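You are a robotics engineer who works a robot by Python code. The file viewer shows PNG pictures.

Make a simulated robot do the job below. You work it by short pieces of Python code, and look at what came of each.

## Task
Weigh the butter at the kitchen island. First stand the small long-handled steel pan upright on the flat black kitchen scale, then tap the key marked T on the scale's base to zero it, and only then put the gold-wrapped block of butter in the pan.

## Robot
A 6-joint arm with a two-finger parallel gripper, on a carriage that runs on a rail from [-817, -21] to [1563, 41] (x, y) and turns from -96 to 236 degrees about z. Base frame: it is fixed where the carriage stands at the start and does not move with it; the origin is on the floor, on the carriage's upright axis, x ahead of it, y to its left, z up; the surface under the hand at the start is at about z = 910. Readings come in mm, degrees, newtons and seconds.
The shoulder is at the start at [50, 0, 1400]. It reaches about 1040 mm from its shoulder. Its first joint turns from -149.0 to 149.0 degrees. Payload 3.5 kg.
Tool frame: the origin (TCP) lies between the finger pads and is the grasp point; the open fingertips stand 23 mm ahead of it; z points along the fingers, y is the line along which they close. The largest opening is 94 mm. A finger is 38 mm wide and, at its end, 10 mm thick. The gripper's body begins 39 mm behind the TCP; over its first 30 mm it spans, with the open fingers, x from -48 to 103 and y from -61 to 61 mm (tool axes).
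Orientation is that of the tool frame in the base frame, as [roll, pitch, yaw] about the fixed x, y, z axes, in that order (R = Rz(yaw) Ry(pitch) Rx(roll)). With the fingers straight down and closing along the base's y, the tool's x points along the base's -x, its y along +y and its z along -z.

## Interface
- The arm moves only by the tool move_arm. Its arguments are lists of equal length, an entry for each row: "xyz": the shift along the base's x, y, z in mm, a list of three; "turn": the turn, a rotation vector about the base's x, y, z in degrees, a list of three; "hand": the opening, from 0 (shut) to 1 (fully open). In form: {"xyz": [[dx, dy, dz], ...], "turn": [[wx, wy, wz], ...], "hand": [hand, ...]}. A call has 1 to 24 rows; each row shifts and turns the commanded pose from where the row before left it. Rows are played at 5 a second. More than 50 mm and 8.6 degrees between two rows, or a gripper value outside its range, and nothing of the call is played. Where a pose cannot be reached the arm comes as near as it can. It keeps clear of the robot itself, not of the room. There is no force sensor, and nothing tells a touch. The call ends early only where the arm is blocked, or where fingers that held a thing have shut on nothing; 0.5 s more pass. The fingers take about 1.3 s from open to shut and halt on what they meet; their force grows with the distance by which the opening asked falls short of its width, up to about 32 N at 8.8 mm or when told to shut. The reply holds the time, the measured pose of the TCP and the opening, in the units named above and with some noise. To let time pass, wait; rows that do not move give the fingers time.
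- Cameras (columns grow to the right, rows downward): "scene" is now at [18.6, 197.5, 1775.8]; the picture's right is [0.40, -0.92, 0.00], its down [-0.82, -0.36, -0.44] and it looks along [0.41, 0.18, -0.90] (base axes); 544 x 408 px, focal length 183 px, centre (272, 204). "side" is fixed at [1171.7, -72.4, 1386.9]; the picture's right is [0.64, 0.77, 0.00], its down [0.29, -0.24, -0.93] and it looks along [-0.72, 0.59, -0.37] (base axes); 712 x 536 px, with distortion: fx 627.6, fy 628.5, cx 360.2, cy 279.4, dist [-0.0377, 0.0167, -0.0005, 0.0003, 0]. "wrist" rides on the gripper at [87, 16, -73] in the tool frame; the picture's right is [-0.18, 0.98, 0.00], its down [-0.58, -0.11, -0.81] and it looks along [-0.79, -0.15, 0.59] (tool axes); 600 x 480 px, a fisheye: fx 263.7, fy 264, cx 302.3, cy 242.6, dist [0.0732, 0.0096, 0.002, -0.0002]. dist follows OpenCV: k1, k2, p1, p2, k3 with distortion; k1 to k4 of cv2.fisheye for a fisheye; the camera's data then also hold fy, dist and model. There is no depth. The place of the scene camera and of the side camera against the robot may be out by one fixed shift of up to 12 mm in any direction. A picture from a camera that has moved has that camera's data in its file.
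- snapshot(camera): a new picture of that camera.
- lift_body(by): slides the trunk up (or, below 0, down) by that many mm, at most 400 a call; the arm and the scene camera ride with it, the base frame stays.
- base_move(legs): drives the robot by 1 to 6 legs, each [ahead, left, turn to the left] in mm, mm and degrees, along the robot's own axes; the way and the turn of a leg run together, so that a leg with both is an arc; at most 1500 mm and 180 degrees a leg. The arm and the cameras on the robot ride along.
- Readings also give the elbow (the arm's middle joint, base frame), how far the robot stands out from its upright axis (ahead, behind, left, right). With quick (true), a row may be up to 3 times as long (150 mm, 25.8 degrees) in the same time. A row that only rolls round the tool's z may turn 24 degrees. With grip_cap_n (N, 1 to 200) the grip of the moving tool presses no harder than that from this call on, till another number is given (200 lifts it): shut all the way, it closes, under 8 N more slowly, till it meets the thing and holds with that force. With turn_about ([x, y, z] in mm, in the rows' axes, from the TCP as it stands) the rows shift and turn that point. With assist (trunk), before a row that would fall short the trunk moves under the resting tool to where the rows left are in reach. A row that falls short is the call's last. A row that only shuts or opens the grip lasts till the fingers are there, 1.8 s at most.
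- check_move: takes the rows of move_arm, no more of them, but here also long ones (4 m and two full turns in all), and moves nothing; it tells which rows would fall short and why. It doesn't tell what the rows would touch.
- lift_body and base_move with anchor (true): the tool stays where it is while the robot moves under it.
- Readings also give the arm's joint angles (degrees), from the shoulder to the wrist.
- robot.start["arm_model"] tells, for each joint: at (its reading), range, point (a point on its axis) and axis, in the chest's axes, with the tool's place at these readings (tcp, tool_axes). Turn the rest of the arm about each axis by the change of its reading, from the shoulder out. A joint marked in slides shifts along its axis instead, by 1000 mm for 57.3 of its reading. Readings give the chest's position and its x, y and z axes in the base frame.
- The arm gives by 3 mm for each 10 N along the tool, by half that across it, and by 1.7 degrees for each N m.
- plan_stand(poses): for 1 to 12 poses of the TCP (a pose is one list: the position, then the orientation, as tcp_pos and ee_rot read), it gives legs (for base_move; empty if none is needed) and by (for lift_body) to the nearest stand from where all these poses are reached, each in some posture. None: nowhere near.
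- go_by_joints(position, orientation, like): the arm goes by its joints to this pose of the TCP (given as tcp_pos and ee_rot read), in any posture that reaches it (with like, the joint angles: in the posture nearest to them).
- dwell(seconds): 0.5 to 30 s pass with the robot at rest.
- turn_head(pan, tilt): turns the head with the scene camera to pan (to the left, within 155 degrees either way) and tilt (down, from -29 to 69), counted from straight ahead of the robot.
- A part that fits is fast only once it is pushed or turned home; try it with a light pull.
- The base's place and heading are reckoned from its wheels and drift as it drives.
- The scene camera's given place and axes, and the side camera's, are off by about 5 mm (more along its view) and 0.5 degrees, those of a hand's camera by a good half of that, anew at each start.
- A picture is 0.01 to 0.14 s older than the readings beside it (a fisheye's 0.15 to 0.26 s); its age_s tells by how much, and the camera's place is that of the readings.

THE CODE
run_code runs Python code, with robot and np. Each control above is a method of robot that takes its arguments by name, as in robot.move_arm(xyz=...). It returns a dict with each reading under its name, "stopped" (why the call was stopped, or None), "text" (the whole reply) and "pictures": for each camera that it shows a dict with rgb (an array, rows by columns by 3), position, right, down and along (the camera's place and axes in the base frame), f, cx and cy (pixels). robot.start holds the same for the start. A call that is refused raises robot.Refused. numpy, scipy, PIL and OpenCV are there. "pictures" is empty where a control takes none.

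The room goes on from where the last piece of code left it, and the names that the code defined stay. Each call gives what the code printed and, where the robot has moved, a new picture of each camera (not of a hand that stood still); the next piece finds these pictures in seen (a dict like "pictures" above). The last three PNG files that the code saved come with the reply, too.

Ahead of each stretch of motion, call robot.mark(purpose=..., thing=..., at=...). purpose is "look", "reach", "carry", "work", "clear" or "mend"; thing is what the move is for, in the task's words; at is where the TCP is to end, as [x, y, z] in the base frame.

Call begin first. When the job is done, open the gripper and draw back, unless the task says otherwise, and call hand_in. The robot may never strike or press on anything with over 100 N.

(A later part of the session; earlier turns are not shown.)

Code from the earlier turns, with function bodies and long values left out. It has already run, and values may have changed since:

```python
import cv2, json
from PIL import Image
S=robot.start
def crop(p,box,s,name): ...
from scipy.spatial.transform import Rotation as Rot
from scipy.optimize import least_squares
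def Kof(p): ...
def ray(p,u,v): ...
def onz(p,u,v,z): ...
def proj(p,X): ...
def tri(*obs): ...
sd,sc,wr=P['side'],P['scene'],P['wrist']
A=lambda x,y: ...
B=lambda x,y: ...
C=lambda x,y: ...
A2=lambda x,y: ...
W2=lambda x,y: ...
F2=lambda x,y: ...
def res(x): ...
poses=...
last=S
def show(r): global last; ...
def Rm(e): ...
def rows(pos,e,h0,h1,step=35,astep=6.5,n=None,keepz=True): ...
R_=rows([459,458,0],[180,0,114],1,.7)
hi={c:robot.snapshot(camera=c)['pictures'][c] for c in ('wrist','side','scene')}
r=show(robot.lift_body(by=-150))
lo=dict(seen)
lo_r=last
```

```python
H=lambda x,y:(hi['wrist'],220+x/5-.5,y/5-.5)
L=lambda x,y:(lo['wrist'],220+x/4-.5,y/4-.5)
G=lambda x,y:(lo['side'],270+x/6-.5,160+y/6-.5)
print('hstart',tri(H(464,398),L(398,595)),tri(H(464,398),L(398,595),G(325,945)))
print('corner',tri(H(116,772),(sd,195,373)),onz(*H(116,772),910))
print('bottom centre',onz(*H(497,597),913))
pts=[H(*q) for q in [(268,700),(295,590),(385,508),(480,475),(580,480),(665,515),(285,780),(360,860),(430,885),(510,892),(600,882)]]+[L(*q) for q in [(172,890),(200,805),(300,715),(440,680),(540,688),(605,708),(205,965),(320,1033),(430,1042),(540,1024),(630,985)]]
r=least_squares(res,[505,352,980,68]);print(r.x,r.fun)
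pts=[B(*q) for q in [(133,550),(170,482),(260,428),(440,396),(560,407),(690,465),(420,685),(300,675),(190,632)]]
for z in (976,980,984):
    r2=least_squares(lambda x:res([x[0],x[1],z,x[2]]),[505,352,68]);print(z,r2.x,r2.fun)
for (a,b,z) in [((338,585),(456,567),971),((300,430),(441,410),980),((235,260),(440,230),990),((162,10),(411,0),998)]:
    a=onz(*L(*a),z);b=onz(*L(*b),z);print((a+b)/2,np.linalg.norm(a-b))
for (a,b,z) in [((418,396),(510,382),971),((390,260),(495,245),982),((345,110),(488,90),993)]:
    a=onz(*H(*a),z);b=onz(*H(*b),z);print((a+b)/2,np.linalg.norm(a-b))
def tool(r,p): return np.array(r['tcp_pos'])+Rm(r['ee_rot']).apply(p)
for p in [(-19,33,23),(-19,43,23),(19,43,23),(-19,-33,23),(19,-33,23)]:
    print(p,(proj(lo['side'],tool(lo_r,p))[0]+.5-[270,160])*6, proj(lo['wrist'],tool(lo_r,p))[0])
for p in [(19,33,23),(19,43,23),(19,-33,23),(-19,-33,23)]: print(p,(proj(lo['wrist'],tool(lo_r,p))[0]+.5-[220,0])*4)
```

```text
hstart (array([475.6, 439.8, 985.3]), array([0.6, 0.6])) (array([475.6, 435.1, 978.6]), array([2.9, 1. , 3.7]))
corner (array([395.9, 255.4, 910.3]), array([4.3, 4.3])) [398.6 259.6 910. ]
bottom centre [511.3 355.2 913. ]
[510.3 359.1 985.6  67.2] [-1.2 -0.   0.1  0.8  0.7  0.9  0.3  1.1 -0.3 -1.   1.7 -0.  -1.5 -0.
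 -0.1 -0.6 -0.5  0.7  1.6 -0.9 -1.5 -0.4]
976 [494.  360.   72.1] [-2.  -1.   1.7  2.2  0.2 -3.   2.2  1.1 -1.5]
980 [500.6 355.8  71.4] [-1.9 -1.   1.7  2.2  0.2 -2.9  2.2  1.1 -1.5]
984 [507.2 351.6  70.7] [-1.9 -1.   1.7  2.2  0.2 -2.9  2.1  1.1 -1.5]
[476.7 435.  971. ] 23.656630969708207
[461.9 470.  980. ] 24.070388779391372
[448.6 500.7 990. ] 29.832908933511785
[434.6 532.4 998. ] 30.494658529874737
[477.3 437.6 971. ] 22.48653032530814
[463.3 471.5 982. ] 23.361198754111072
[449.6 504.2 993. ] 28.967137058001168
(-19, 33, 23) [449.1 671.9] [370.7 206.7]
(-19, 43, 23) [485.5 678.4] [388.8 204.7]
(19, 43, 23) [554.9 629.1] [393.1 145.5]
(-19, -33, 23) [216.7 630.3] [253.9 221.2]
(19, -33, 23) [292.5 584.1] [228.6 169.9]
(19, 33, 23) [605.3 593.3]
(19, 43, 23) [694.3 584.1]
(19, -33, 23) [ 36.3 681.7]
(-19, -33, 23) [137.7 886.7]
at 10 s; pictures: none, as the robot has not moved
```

```python
robot.mark(purpose='reach',thing='small long-handled steel pan',at=[468.5,453.5,975])
r=show(robot.move_arm(xyz=[[9.6,-4.7,-15],[0,0,-20]],turn=[[0,0,-.5],[0,0,0]],hand=[.65,.6]))
print(r['text'])
```

```text
{'stopped': None, 'time_s': 10.6, 'tcp_pos': [458.7, 458.5, 1077.5], 'ee_rot': [179.8, 0.0, 114.0], 'gripper_width': 60.9, 'joint angles': [-67.4, 0.0, 2.1, 3.0, -0.2, -89.9, 133.4], 'chest position': [218.5, 5.9, 1250.1], 'robot x, y, heading': [218.6, 7.4, 0.1]}
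time_s: 10.6
tcp_pos: [458.7, 458.5, 1077.5]
ee_rot: [179.8, 0.0, 114.0]
gripper_width: 60.9
joint angles: [-67.4, 0.0, 2.1, 3.0, -0.2, -89.9, 133.4]
elbow: [419.1, 365.5, 1249.6]
out of reach, approached as far as the arm can: row 1 (row 1: the arm can't take that pose from this posture; short by 18.0 mm and 0.0 degrees)
joints allow a turn about the tool's z of: [30.0, -300.0]
trunk travel left (down, up): [-775.0, 195.0]
robot x, y, heading: [218.6, 7.4, 0.1]
stands out: [1557.0, 1249.0, 566.0, 219.0]
chest position: [218.5, 5.9, 1250.1]
chest axes: [[1.0, -0.0001, 0.0], [0.0001, 1.0, 0.0], [0.0, 0.0, 1.0]]
head pan, tilt: [23.4, 63.6]
at 11 s; pictures: scene, wrist, side
```

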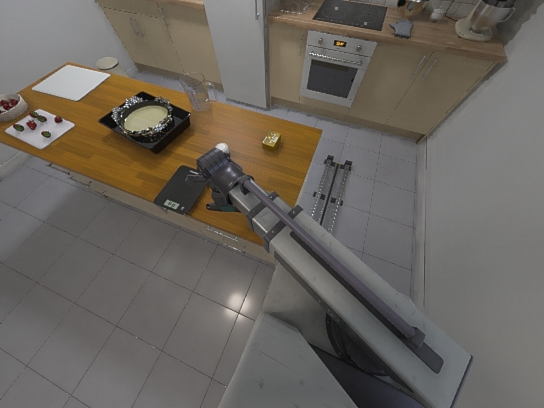

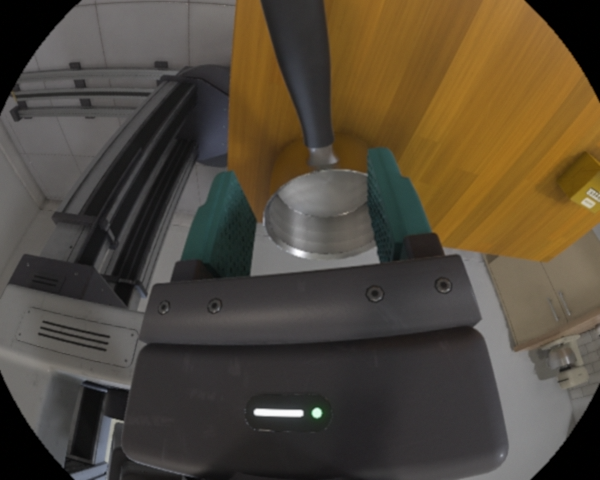

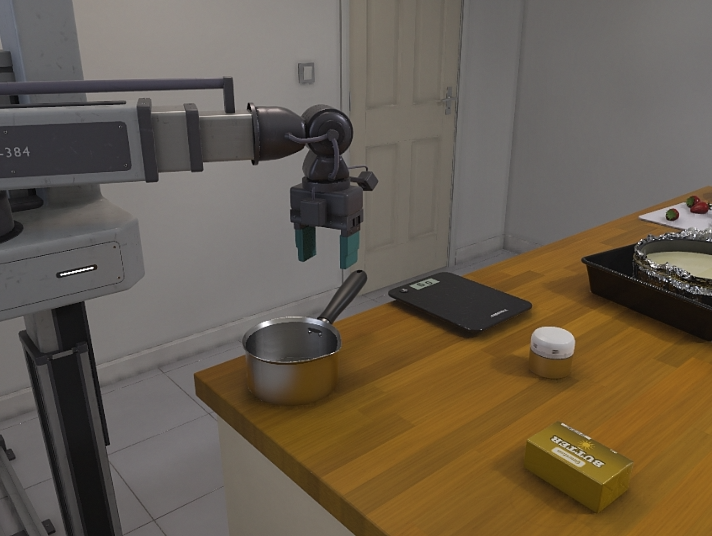

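```python
r=show(robot.move_arm(**rows([468.5,453.5,0],[180,0,113.5],.65,.65)))
if np.linalg.norm(np.array(r['tcp_pos'])[:2]-[468.5,453.5])<3:
    r=show(robot.lift_body(by=975-r['tcp_pos'][2]))
```

```text
{'stopped': None, 'time_s': 11.4, 'tcp_pos': [467.8, 453.6, 1077.8], 'ee_rot': [179.9, 0.1, 113.5], 'gripper_width': 60.9, 'joint angles': [-66.1, 0.0, 2.1, 3.0, -0.2, -89.9, 132.6], 'chest position': [218.5, 5.9, 1250.1], 'robot x, y, heading': [218.6, 7.4, 0.1]}
{'stopped': None, 'time_s': 12.9, 'tcp_pos': [469.0, 452.4, 974.8], 'ee_rot': [179.8, 0.1, 113.5], 'gripper_width': 60.9, 'joint angles': [-66.0, 0.0, 2.1, 3.0, -0.2, -89.9, 132.6], 'chest position': [219.1, 7.3, 1145.4], 'robot x, y, heading': [218.6, 7.4, 0.1]}
at 13 s; pictures: scene, wrist, side
```

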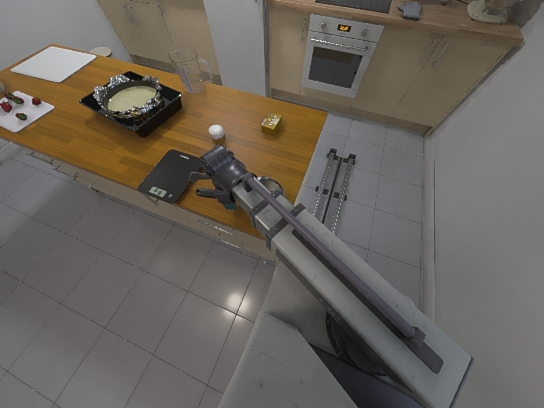

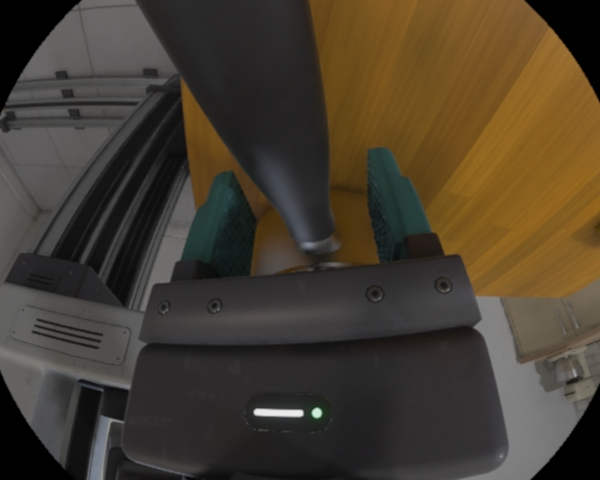

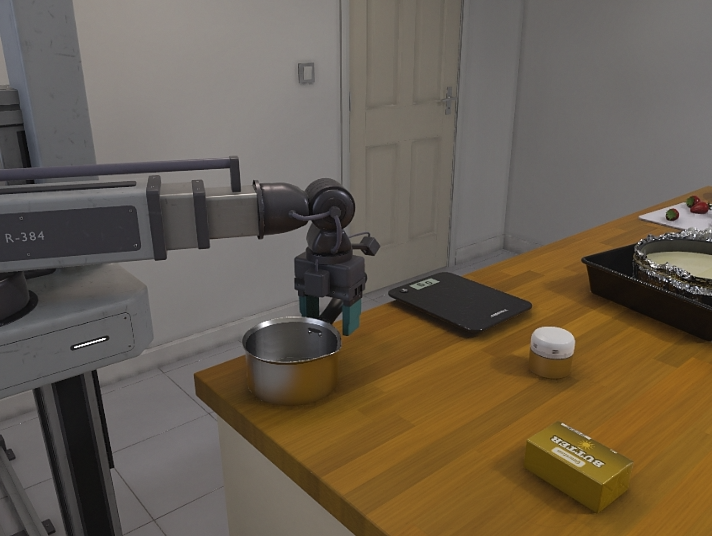

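```python
pre=dict(seen); pre_r=last
r=show(robot.move_arm(xyz=[[0,0,0]],turn=[[0,0,0]],hand=[0]))
g0={c:robot.snapshot(camera=c)['pictures'][c] for c in ('wrist','side')}; g0_r=r
robot.mark(purpose='carry',thing='small long-handled steel pan',at=[458,836,993])
if 12<r['gripper_width']<32: r=show(robot.lift_body(by=60))
```

```text
{'stopped': None, 'time_s': 14.1, 'tcp_pos': [467.8, 453.2, 975.4], 'ee_rot': [179.8, 0.1, 113.5], 'gripper_width': 25.6, 'joint angles': [-66.0, 0.0, 2.1, 3.0, -0.2, -90.0, 132.6], 'chest position': [219.0, 6.3, 1147.7], 'robot x, y, heading': [218.6, 7.4, 0.1]}
{'stopped': None, 'time_s': 15.2, 'tcp_pos': [468.1, 452.7, 1038.0], 'ee_rot': [179.9, 0.1, 113.5], 'gripper_width': 25.2, 'joint angles': [-66.0, 0.0, 2.1, 3.0, -0.1, -89.9, 132.5], 'chest position': [219.5, 6.4, 1209.0], 'robot x, y, heading': [218.6, 7.4, 0.1]}
at 15 s; pictures: scene, wrist, side
```

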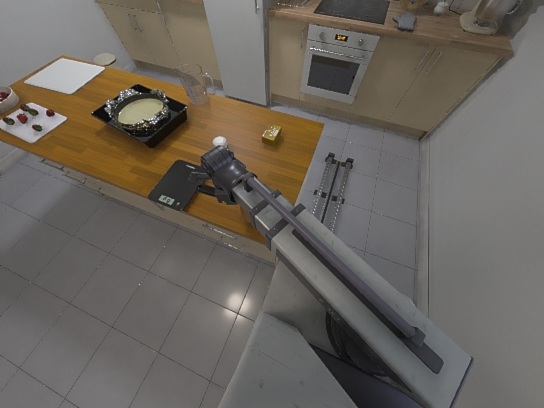

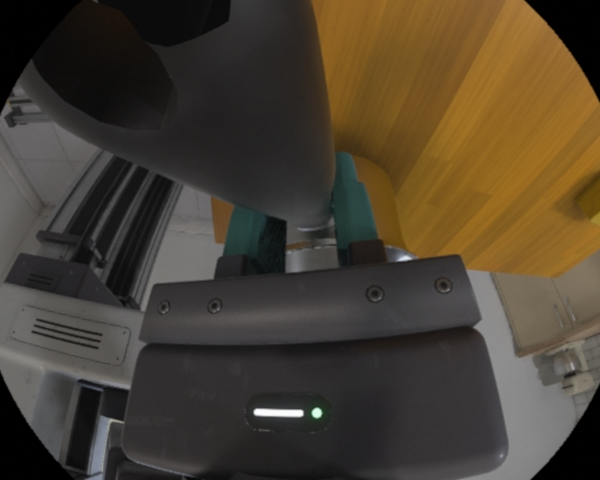

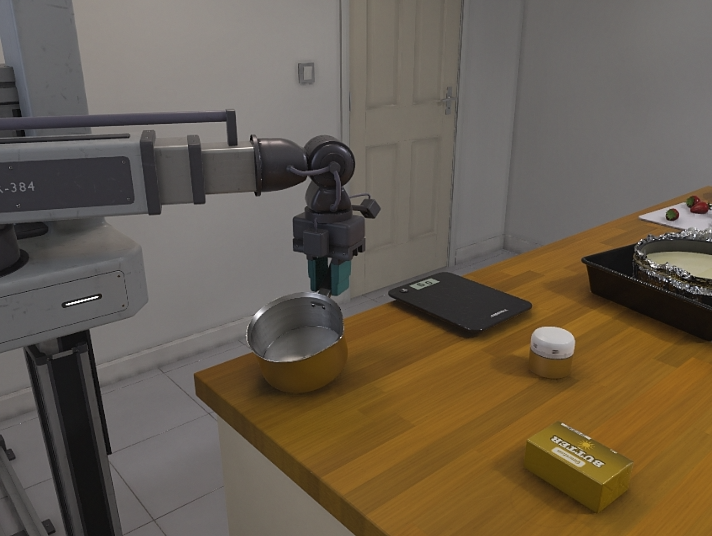

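```python
t1={c:robot.snapshot(camera=c)['pictures'][c] for c in ('wrist','side','scene')}; t1_r=last
crop(t1['side'],(220,190,400,410),6,'a.png')
crop(t1['scene'],(140,130,280,230),8,'b.png')
crop(g0['wrist'],(0,0,600,480),1,'c.png')
```

```text
at 15 s; pictures: a.png, b.png, c.png
```

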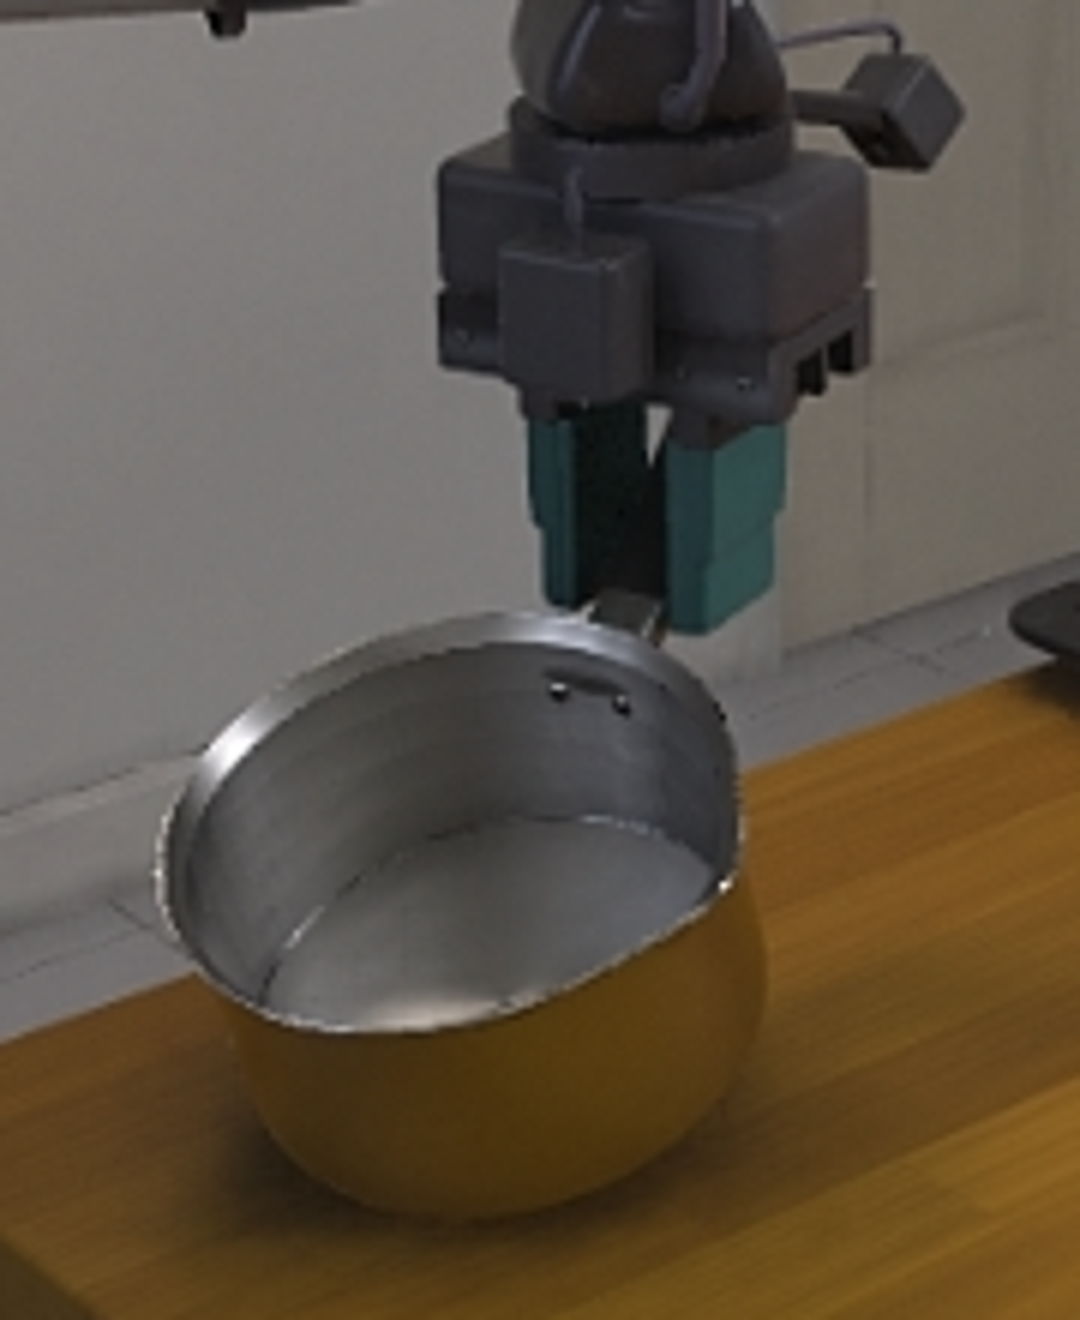

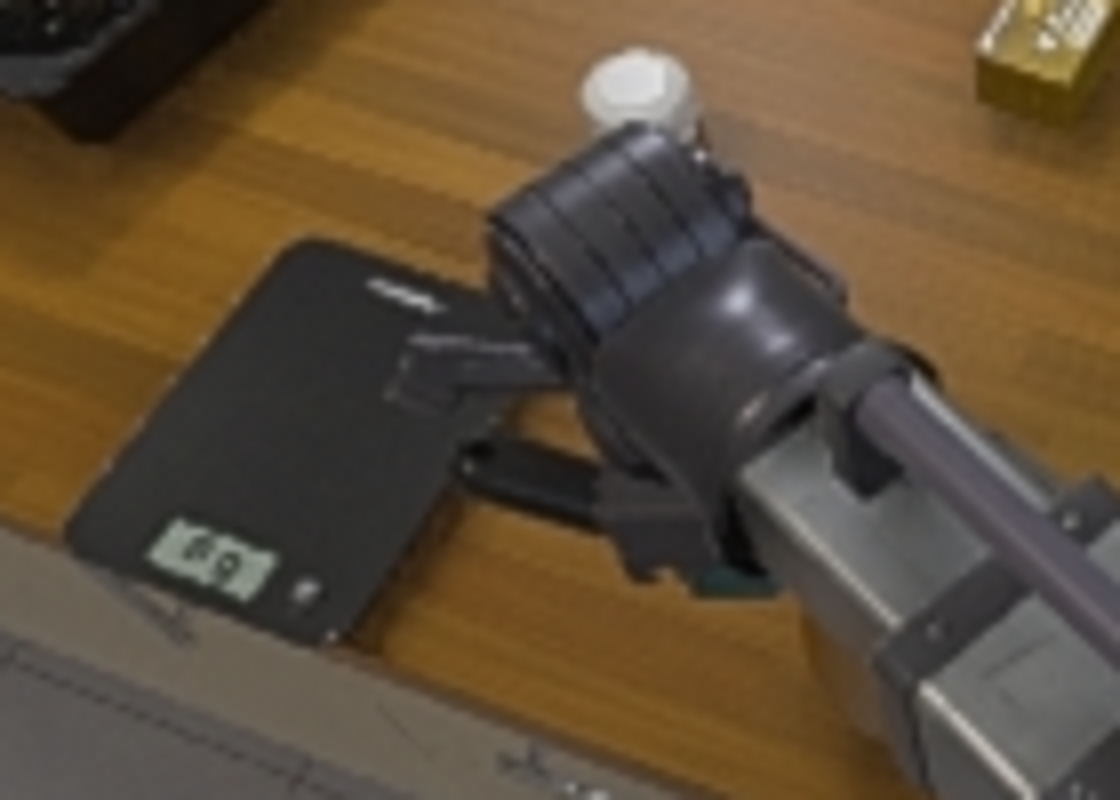

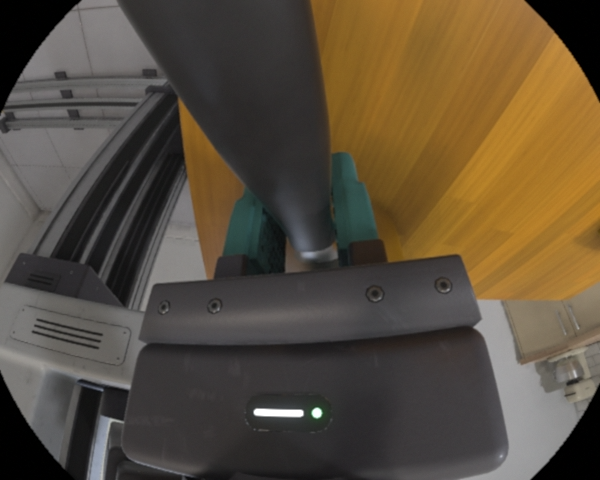

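```python
# side camera corrected by the fingertip and rim observations
def shifted(p,d):
    q=dict(p); q['position']=np.array(p['position'])+d; return q
obs=[(tool(lo_r,(-19,33,23)),G(433,652)),(tool(lo_r,(-19,-33,23)),G(192,611)),(tool(S,(-19,-57,23)),F2(312,905)),(tool(S,(-19,47,23)),F2(722,824)),(tool(S,(19,47,23)),F2(594,790)),(tool(S,(19,-57,23)),F2(194,866))]
def rs(d): return np.concatenate([proj(shifted(sd,d),X)[0]-o[1:] for X,o in obs]+[d/12])
q=least_squares(rs,np.zeros(3));print(q.x,q.fun); dS=q.x
sdc=shifted(sd,dS)
def circ_res(pts,c,n,rad):
    out=[]
    for p,u,v in pts:
        o,d=ray(p,u,v); X=o+d*((c-o)@n)/(d@n); out.append(np.linalg.norm(X-c)-rad)
    return np.array(out)
p0=[(sdc,)+B(*q)[1:] for q in [(133,550),(170,482),(260,428),(440,396),(560,407),(690,465),(420,685),(300,675),(190,632)]]
for z in (978,981,984):
    q=least_squares(lambda x:circ_res(p0,np.array([x[0],x[1],z]),np.array([0,0,1.]),x[2]),[510,358,68]);print(z,q.x,q.fun)
p1=[(sdc,220+x/6-.5,190+y/6-.5) for x,y in [(155,880),(185,785),(270,690),(390,628),(500,611),(590,620),(690,675),(180,950),(260,1015),(390,1037)]]
u=np.array([np.cos(np.radians(113.5)),np.sin(np.radians(113.5)),0]); ez=np.array([0,0,1.]); ax=np.cross(u,ez)
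piv0=np.array(g0_r['tcp_pos'])+19*u+5*ez; piv=np.array(t1_r['tcp_pos'])+19*u+5*ez
c0=np.array([510,357,982.])
def f(x):
    R=Rot.from_rotvec(ax*np.radians(x[0])); return circ_res(p1,piv+R.apply(c0-piv0)+x[1]*u+x[2]*ez,R.apply(ez),69.5)
q=least_squares(f,[15,0,0]);print(q.x,q.fun)
R=Rot.from_rotvec(ax*np.radians(q.x[0]));print('low edge',piv+R.apply(np.array([510,357,910.])-56*u-piv0)+q.x[1]*u+q.x[2]*ez)
print('hole',tri((t1['wrist'],100,65),(t1['scene'],140+468/8-.5,130+463/8-.5)),t1['wrist']['position'])
print(np.abs(t1['wrist']['rgb'].astype(int)-seen['wrist']['rgb']).mean())
```

```text
[ 2.5  4.1 -5.1] [-0.6  0.2  0.8  0.2  0.7  0.3 -0.2 -0.4 -0.3 -0.4 -0.4  0.1  0.2  0.3
 -0.4]
978 [508.2 356.6  70.9] [-1.9 -1.   1.7  2.2  0.2 -2.9  2.1  1.1 -1.5]
981 [513.2 353.5  70.4] [-1.9 -1.   1.6  2.2  0.2 -2.9  2.1  1.1 -1.4]
984 [518.1 350.3  69.8] [-1.9 -1.   1.6  2.2  0.2 -2.9  2.1  1.1 -1.4]
[20.4 -1.6 -4.9] [-0.1 -1.1  0.1  1.2  0.1 -0.5 -1.8 -0.6 -0.2 -0.1]
low edge [519.  336.5 909.5]
hole (array([ 428. ,  534.6, 1087.9]), array([5.7, 5.7])) [ 448.8  539.2 1110.1]
4.179357638888889
at 15 s; pictures: none, as the robot has not moved
```

```python
robot.mark(purpose='mend',thing='small long-handled steel pan',at=[468,453,976])
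r=show(robot.lift_body(by=-60))
crop(robot.snapshot(camera='side')['pictures']['side'],(220,250,400,420),6,'a.png')
```

```text
{'stopped': None, 'time_s': 16.3, 'tcp_pos': [469.4, 453.6, 974.4], 'ee_rot': [179.8, 0.2, 113.5], 'gripper_width': 25.3, 'joint angles': [-66.1, 0.0, 2.2, 3.0, -0.3, -90.0, 132.6], 'chest position': [219.3, 6.3, 1145.8], 'robot x, y, heading': [218.6, 7.4, 0.1]}
at 16 s; pictures: scene, wrist, side, a.png
```

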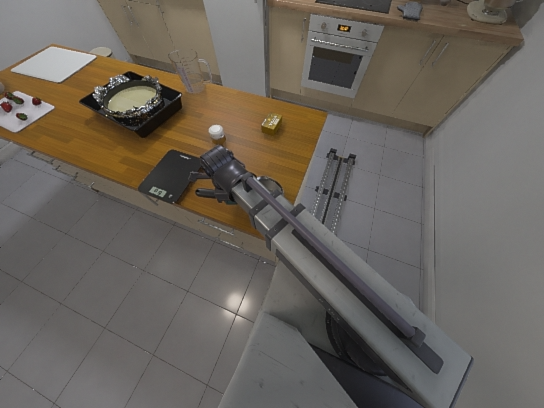

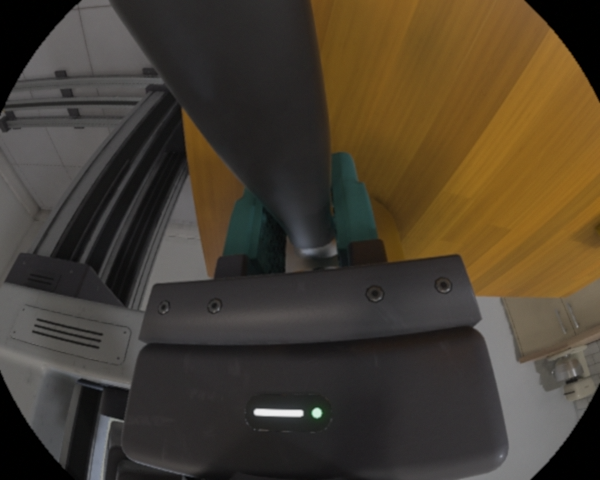

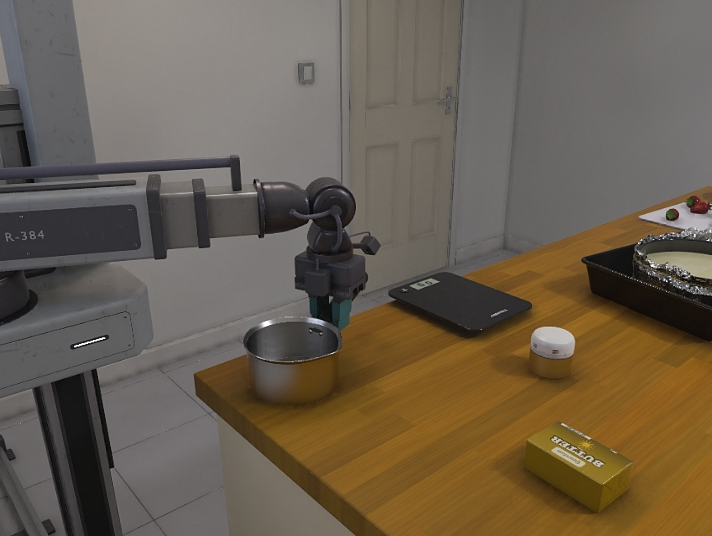

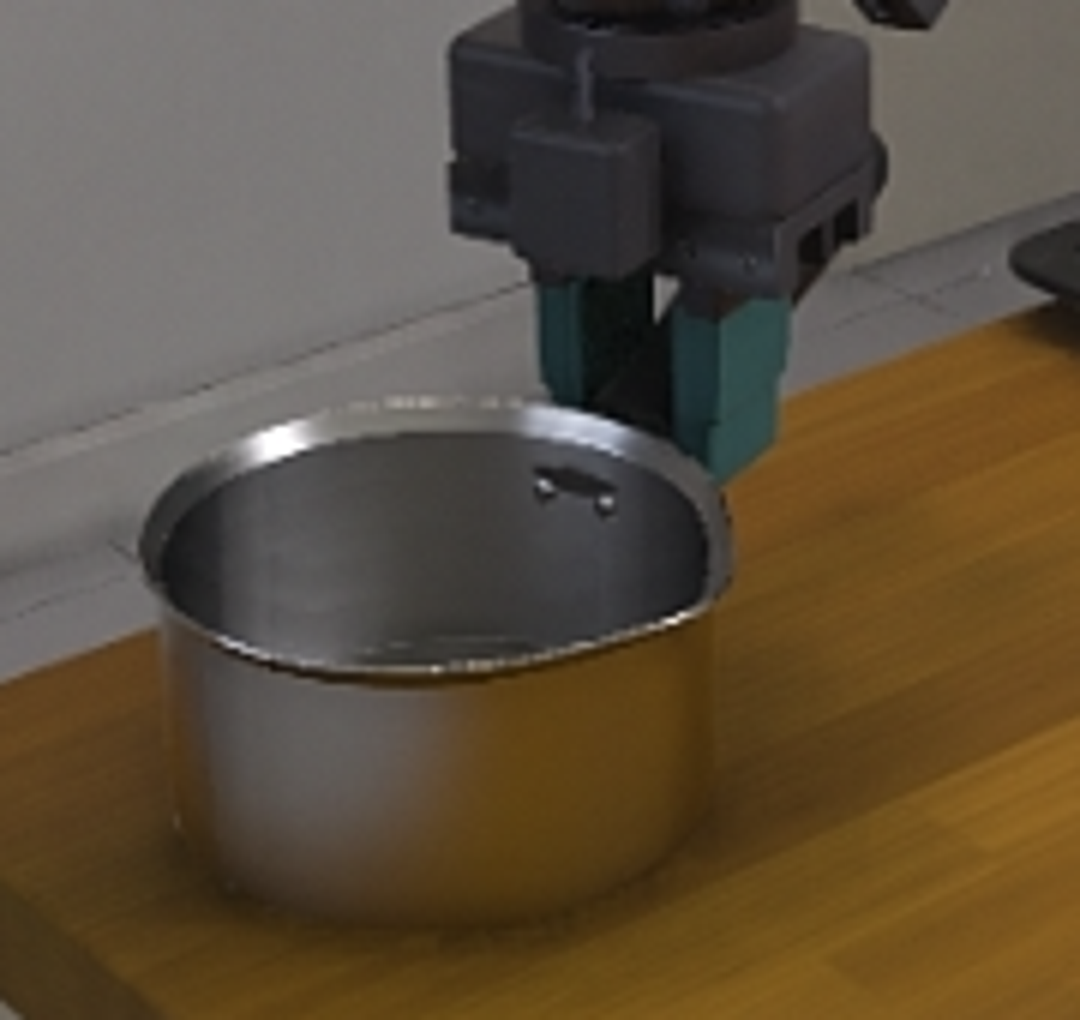

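```python
robot.mark(purpose='mend',thing='small long-handled steel pan',at=[533,418,962])
r=show(robot.move_arm(xyz=[[0,0,0]],turn=[[0,0,0]],hand=[.45]))
r=show(robot.lift_body(by=55))
r=show(robot.move_arm(**rows([533,418,0],[180,0,160],.45,.4)))
v1={c:robot.snapshot(camera=c)['pictures'][c] for c in ('wrist','side')}; v1_r=last
def draw(p,sets,box,s,name):
    im=np.array(Image.fromarray(p['rgb']).crop(box).resize(((box[2]-box[0])*s,(box[3]-box[1])*s),Image.BICUBIC))
    for X,col in sets:
        for q in proj(p,X): cv2.circle(im,tuple(int(round(k)) for k in (q+.5-box[:2])*s),2,col,-1)
    Image.fromarray(im).save(name)
def circle(c,rad,n=48):
    a=np.arange(n)*2*np.pi/n; return np.array(c)+rad*np.stack([np.cos(a),np.sin(a),0*a],1)
draw(v1['wrist'],[(circle([511,358,981],69),(255,0,0)),([[533,418,981]],(0,255,0))],(100,60,420,300),4,'a.png')
```

```text
{'stopped': None, 'time_s': 17.1, 'tcp_pos': [468.9, 453.4, 976.6], 'ee_rot': [179.8, 0.0, 113.5], 'gripper_width': 42.5, 'joint angles': [-66.0, 0.0, 2.1, 3.0, -0.1, -89.8, 132.5], 'chest position': [218.3, 5.5, 1148.9], 'robot x, y, heading': [218.6, 7.4, 0.1]}
{'stopped': None, 'time_s': 18.4, 'tcp_pos': [468.4, 454.4, 1031.6], 'ee_rot': [179.8, 0.0, 113.5], 'gripper_width': 42.5, 'joint angles': [-66.0, 0.0, 2.1, 3.0, -0.1, -89.8, 132.5], 'chest position': [217.4, 5.6, 1202.2], 'robot x, y, heading': [218.6, 7.4, 0.1]}
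{'stopped': None, 'time_s': 20.5, 'tcp_pos': [532.9, 416.0, 1030.3], 'ee_rot': [179.8, -0.3, 159.9], 'gripper_width': 39.2, 'joint angles': [-57.2, 0.0, 2.1, 3.0, 0.3, -90.0, 77.4], 'chest position': [217.4, 5.6, 1202.2], 'robot x, y, heading': [218.6, 7.4, 0.1]}
at 20 s; pictures: scene, wrist, side, a.png
```

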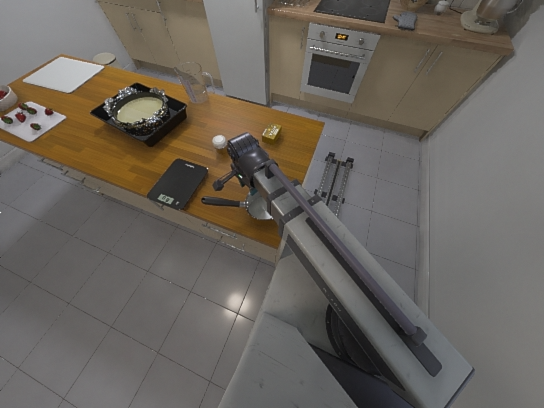

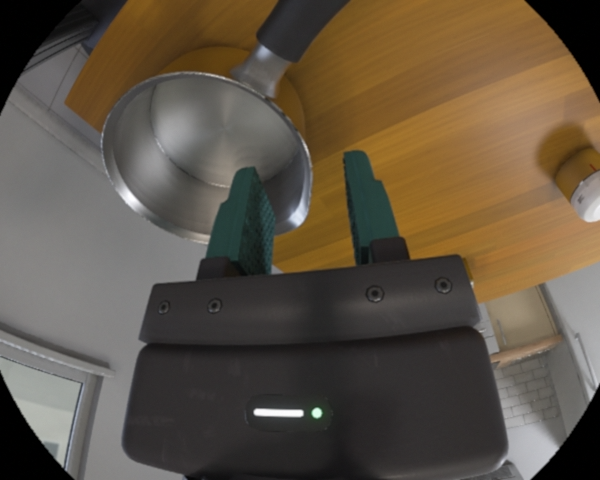

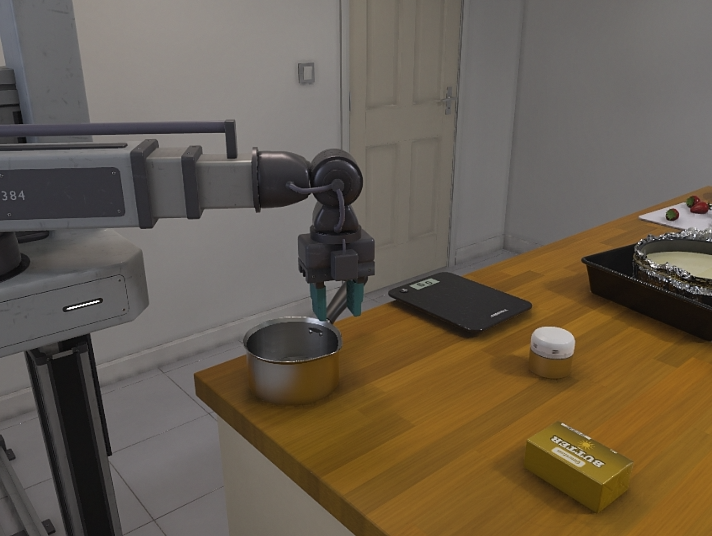

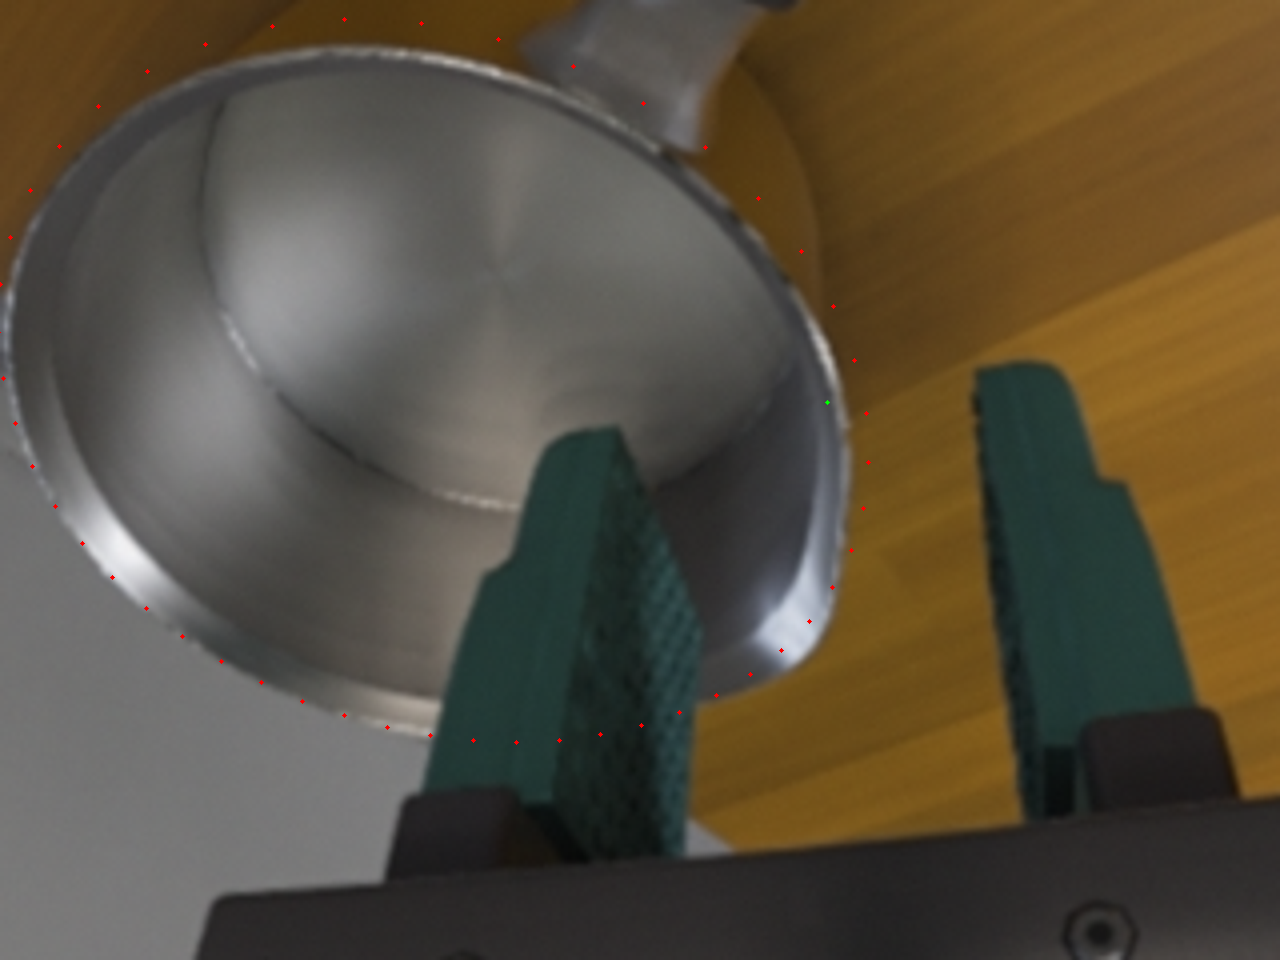

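```python
V=lambda x,y:(v1['wrist'],100+x/4-.5,60+y/4-.5)
pv=[V(*q) for q in [(2,330),(40,200),(130,108),(250,56),(360,45),(500,68),(650,138),(770,250),(835,355),(850,450),(30,465),(110,575),(260,685),(400,735)]]
for z in (978,980,982,984,986):
    q=least_squares(lambda x:circ_res(pv,np.array([x[0],x[1],z]),ez,x[2]),[510,358,68]);print(z,q.x,q.fun)
print('bottom',onz(*V(497,275),912),tri(V(497,275),H(497,597)))
for z in (955,965): 
    X=onz(*V(702,150),z);print('bracket',X,Rm(last['ee_rot']).inv().apply(X-last['tcp_pos']))
X=onz(v1['wrist'],298,62,972);print('grip start',X,Rm(last['ee_rot']).inv().apply(X-last['tcp_pos']))
```

```text
978 [513.5 353.4  69.7] [ 0.2 -0.  -0.2  0.   0.  -0.   0.  -0.1  0.5 -0.4  0.5 -0.6 -0.4  0.6]
980 [512.6 355.1  68.6] [ 0.2 -0.  -0.2  0.   0.  -0.   0.  -0.1  0.4 -0.4  0.5 -0.6 -0.4  0.6]
982 [511.7 356.8  67.5] [ 0.2 -0.  -0.2  0.   0.  -0.   0.  -0.1  0.4 -0.4  0.5 -0.6 -0.4  0.5]
984 [510.8 358.5  66.4] [ 0.2 -0.  -0.2  0.   0.  -0.   0.  -0.1  0.4 -0.4  0.5 -0.6 -0.4  0.5]
986 [509.9 360.3  65.3] [ 0.2 -0.  -0.1  0.   0.  -0.   0.  -0.1  0.4 -0.4  0.5 -0.6 -0.4  0.5]
bottom [512.8 353.4 912. ] (array([508.8, 361.4, 926. ]), array([0.2, 0.2]))
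bracket [501.  416.3 955. ] [ 29.6 -10.9  75.4]
bracket [498.  419.3 965. ] [33.5 -9.1 65.4]
grip start [486.6 440.7 972. ] [51.6  7.1 58.6]
at 20 s; pictures: none, as the robot has not moved
```

```python
r=show(robot.lift_body(by=962-last['tcp_pos'][2]))
if not r['stopped']:
    r=show(robot.move_arm(xyz=[[0,0,0]],turn=[[0,0,0]],hand=[0]))
    g1={c:robot.snapshot(camera=c)['pictures'][c] for c in ('wrist','side')}; g1_r=r
    crop(g1['side'],(220,250,400,420),6,'a.png')
    robot.mark(purpose='carry',thing='small long-handled steel pan',at=[522,802,980])
    if 1<r['gripper_width']<16: r=show(robot.lift_body(by=65))
    t2={c:robot.snapshot(camera=c)['pictures'][c] for c in ('wrist','side','scene')}; t2_r=r
    crop(t2['side'],(220,220,400,420),6,'b.png')
```

```text
{'stopped': None, 'time_s': 21.8, 'tcp_pos': [533.1, 417.5, 962.7], 'ee_rot': [180.0, -0.2, 159.6], 'gripper_width': 39.2, 'joint angles': [-57.2, 0.0, 2.1, 3.0, 0.3, -90.0, 77.6], 'chest position': [218.7, 6.0, 1134.2], 'robot x, y, heading': [218.6, 7.4, 0.1]}
{'stopped': None, 'time_s': 23.1, 'tcp_pos': [533.0, 417.5, 962.8], 'ee_rot': [-179.3, -0.2, 160.2], 'gripper_width': 9.9, 'joint angles': [-57.3, 0.0, 2.2, 3.0, 0.0, -90.7, 77.2], 'chest position': [218.7, 5.9, 1134.2], 'robot x, y, heading': [218.6, 7.4, 0.1]}
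{'stopped': None, 'time_s': 24.4, 'tcp_pos': [533.2, 418.0, 1027.5], 'ee_rot': [179.9, 0.2, 159.9], 'gripper_width': 9.6, 'joint angles': [-57.4, 0.0, 2.1, 3.0, -0.2, -89.8, 77.5], 'chest position': [219.2, 6.6, 1200.1], 'robot x, y, heading': [218.6, 7.4, 0.1]}
at 24 s; pictures: scene, wrist, side, a.png, b.png
```

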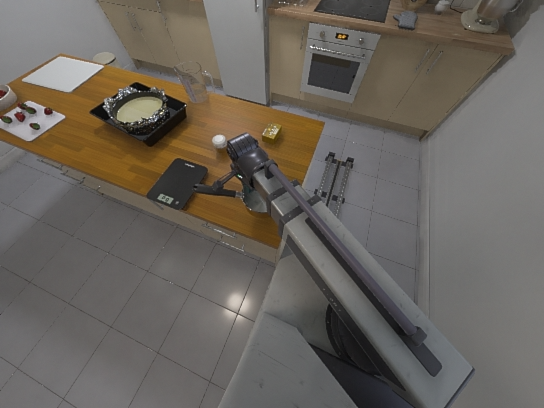

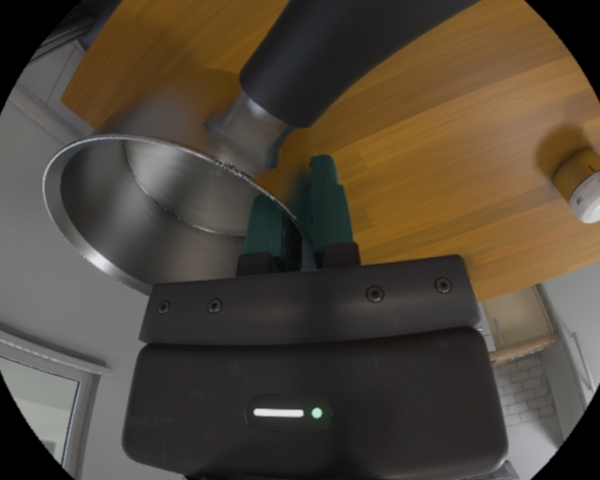

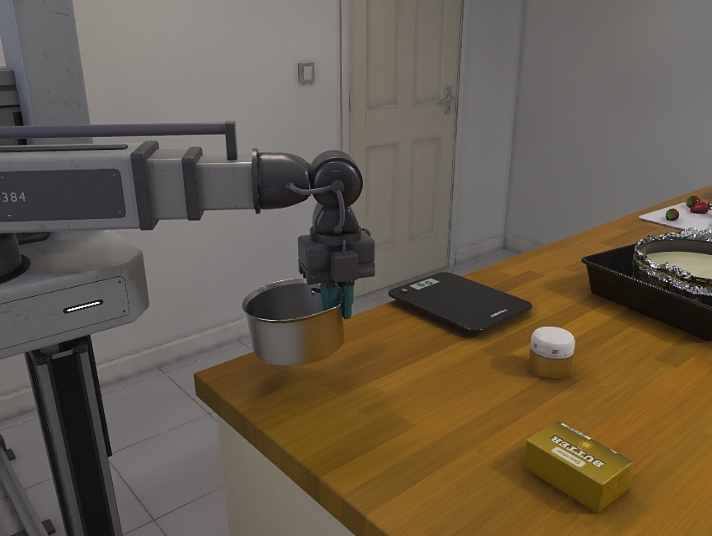

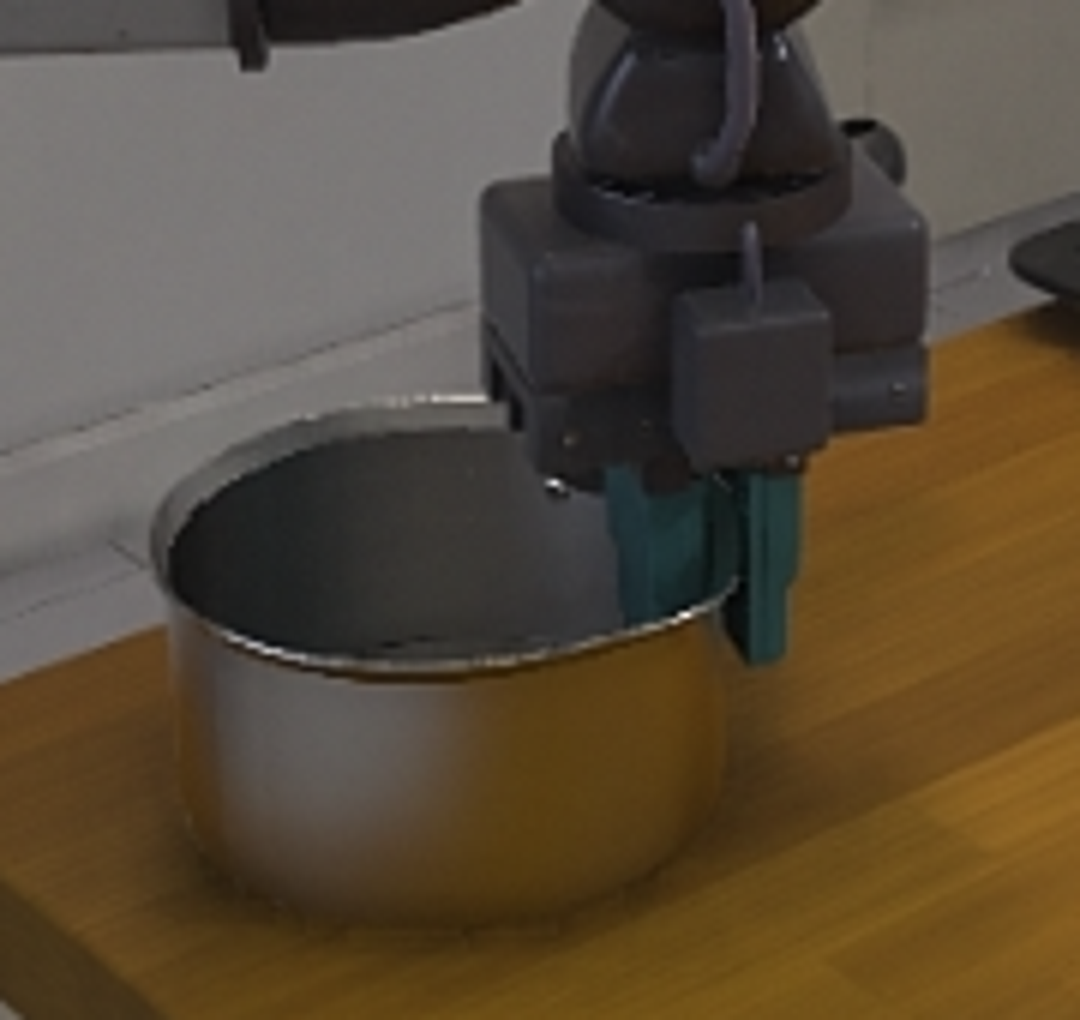

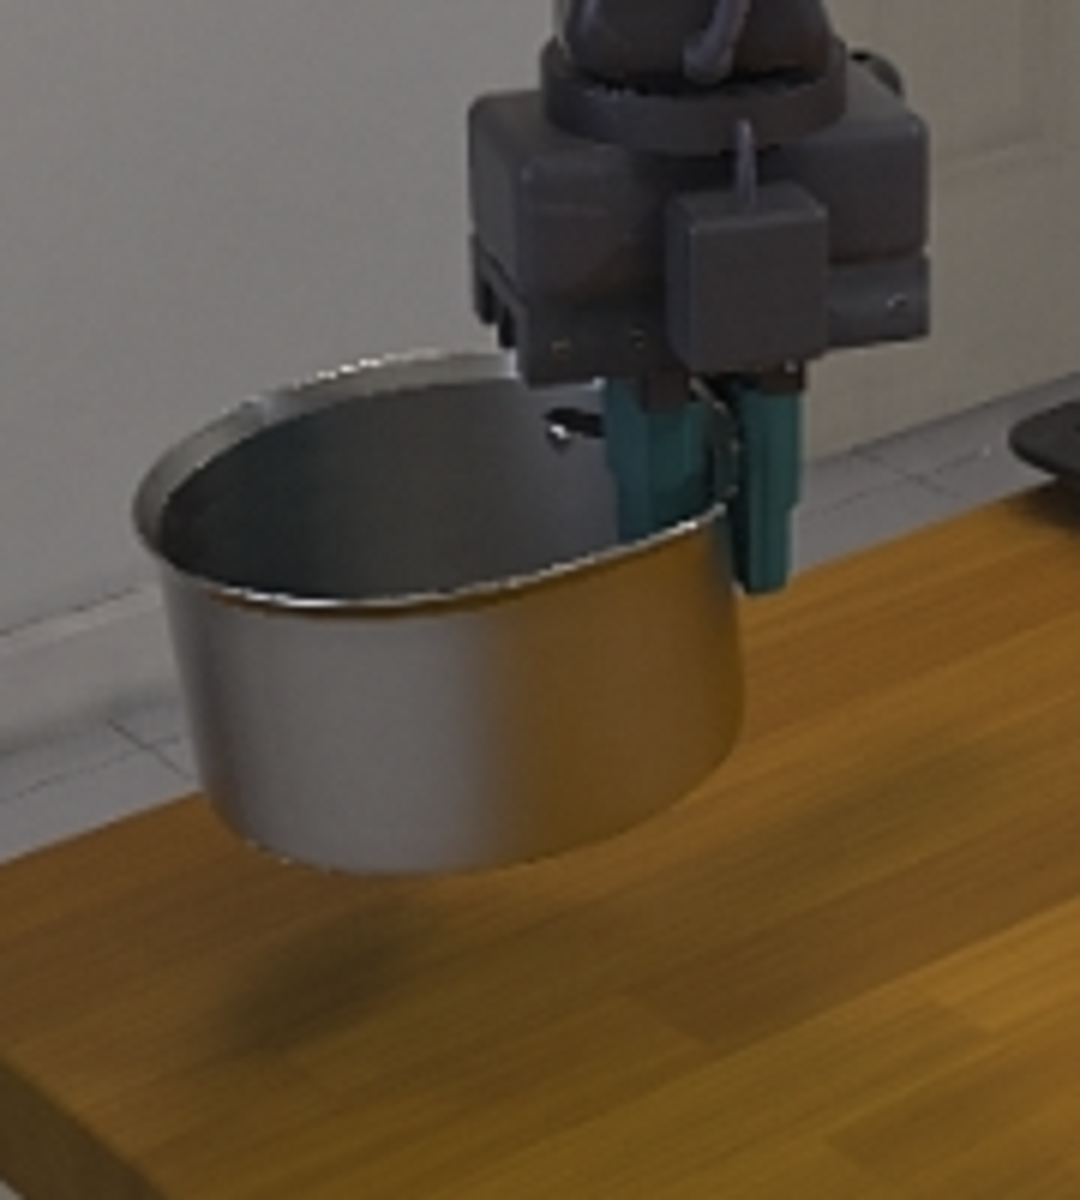

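```python
p2=[(sdc,220+x/6-.5,220+y/6-.5) for x,y in [(133,515),(160,460),(230,408),(340,366),(440,348),(160,562),(230,603),(350,617)]]
w2=[(t2['wrist'],)+q for q in [(42,188),(50,160),(75,141),(115,133),(160,139),(200,151),(240,170),(280,201),(52,220),(80,254),(120,281)]]
nrm=lambda x:np.array([x[0],x[1],1])/np.linalg.norm([x[0],x[1],1])
q=least_squares(lambda x:np.r_[circ_res(p2,x[:3],nrm(x[3:5]),70),2*circ_res(w2,x[:3],nrm(x[3:5]),68.6)],[512,357,1040,0,0]);print(q.x[:3],np.degrees(q.x[3:5]),q.fun)
pc=q.x[:3];pn=nrm(q.x[3:5])
for nm,pp,rad in (('side',p2,70),('wrist',w2,68.6)):
    q=least_squares(lambda x:circ_res(pp,x[:3],nrm(x[3:5]),rad),[512,357,1040,0,-.1]);print(nm,q.x[:3],np.degrees(q.x[3:5]),q.fun)
Ac=lambda x,y:(sdc,)+A(x,y)[1:]
D=lambda x,y:(t1['scene'],140+x/8-.5,130+y/8-.5)
print('T',tri(Ac(205,239),C(305,606),D(306,590)))
print('disp',tri(Ac(328,203),C(232,587),D(213,559)))
print('logo',tri(Ac(775,379),C(358,396),D(405,296)))
for z in (922,925,928):
  print(z,[onz(*Ac(*q),z) for q in [(85,255),(445,120),(1000,325),(635,490),(205,241)]])
print('jar',onz(sdc,552,335,965))
crop(t2['scene'],(135,145,225,220),12,'a.png')
st=np.mean([robot.snapshot(camera='side')['pictures']['side']['rgb'].astype(float) for _ in range(6)],0)
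crop({'rgb':(255*(st/255)**.6).astype(np.uint8)},(380,260,540,345),8,'b.png')
```

```text
[ 511.9  360.6 1038.8] [-1.1 -4.4] [ 0.5 -0.2  0.3  1.2  1.1 -0.   1.7  0.6 -1.4 -0.7  0.2  1.2  0.7  0.7
  0.6 -1.6 -1.4  0.8  0.5]
side [ 483.5  375.4 1025. ] [-0.5 -5.7] [ 0.5 -0.  -0.1  0.1 -0.  -0.8  0.5 -0.2]
wrist [ 511.6  355.9 1035.1] [-1.3 -2.8] [-0.   0.1  0.1  0.2 -0.3 -0.1  0.2 -0.  -0.2  0.2 -0.1]
T (array([391.4, 682.4, 926. ]), array([0.6, 0.9, 1.2]))
disp (array([387.6, 740. , 921.5]), array([1. , 0.8, 0.6]))
logo (array([566.6, 743.9, 922.9]), array([0.3, 1.6, 1.7]))
922 [array([370.1, 652.1, 922. ]), array([360.5, 824.2, 922. ]), array([584.5, 827.7, 922. ]), array([587.1, 659.5, 922. ]), array([385.8, 688.6, 922. ])]
925 [array([375.4, 647.4, 925. ]), array([365.9, 818.3, 925. ]), array([588.3, 821.8, 925. ]), array([591. , 654.7, 925. ]), array([390.9, 683.7, 925. ])]
928 [array([380.6, 642.7, 928. ]), array([371.2, 812.5, 928. ]), array([592.2, 816. , 928. ]), array([594.8, 650. , 928. ]), array([396.1, 678.7, 928. ])]
jar [722.1 668.3 965. ]
at 24 s; pictures: a.png, b.png
```

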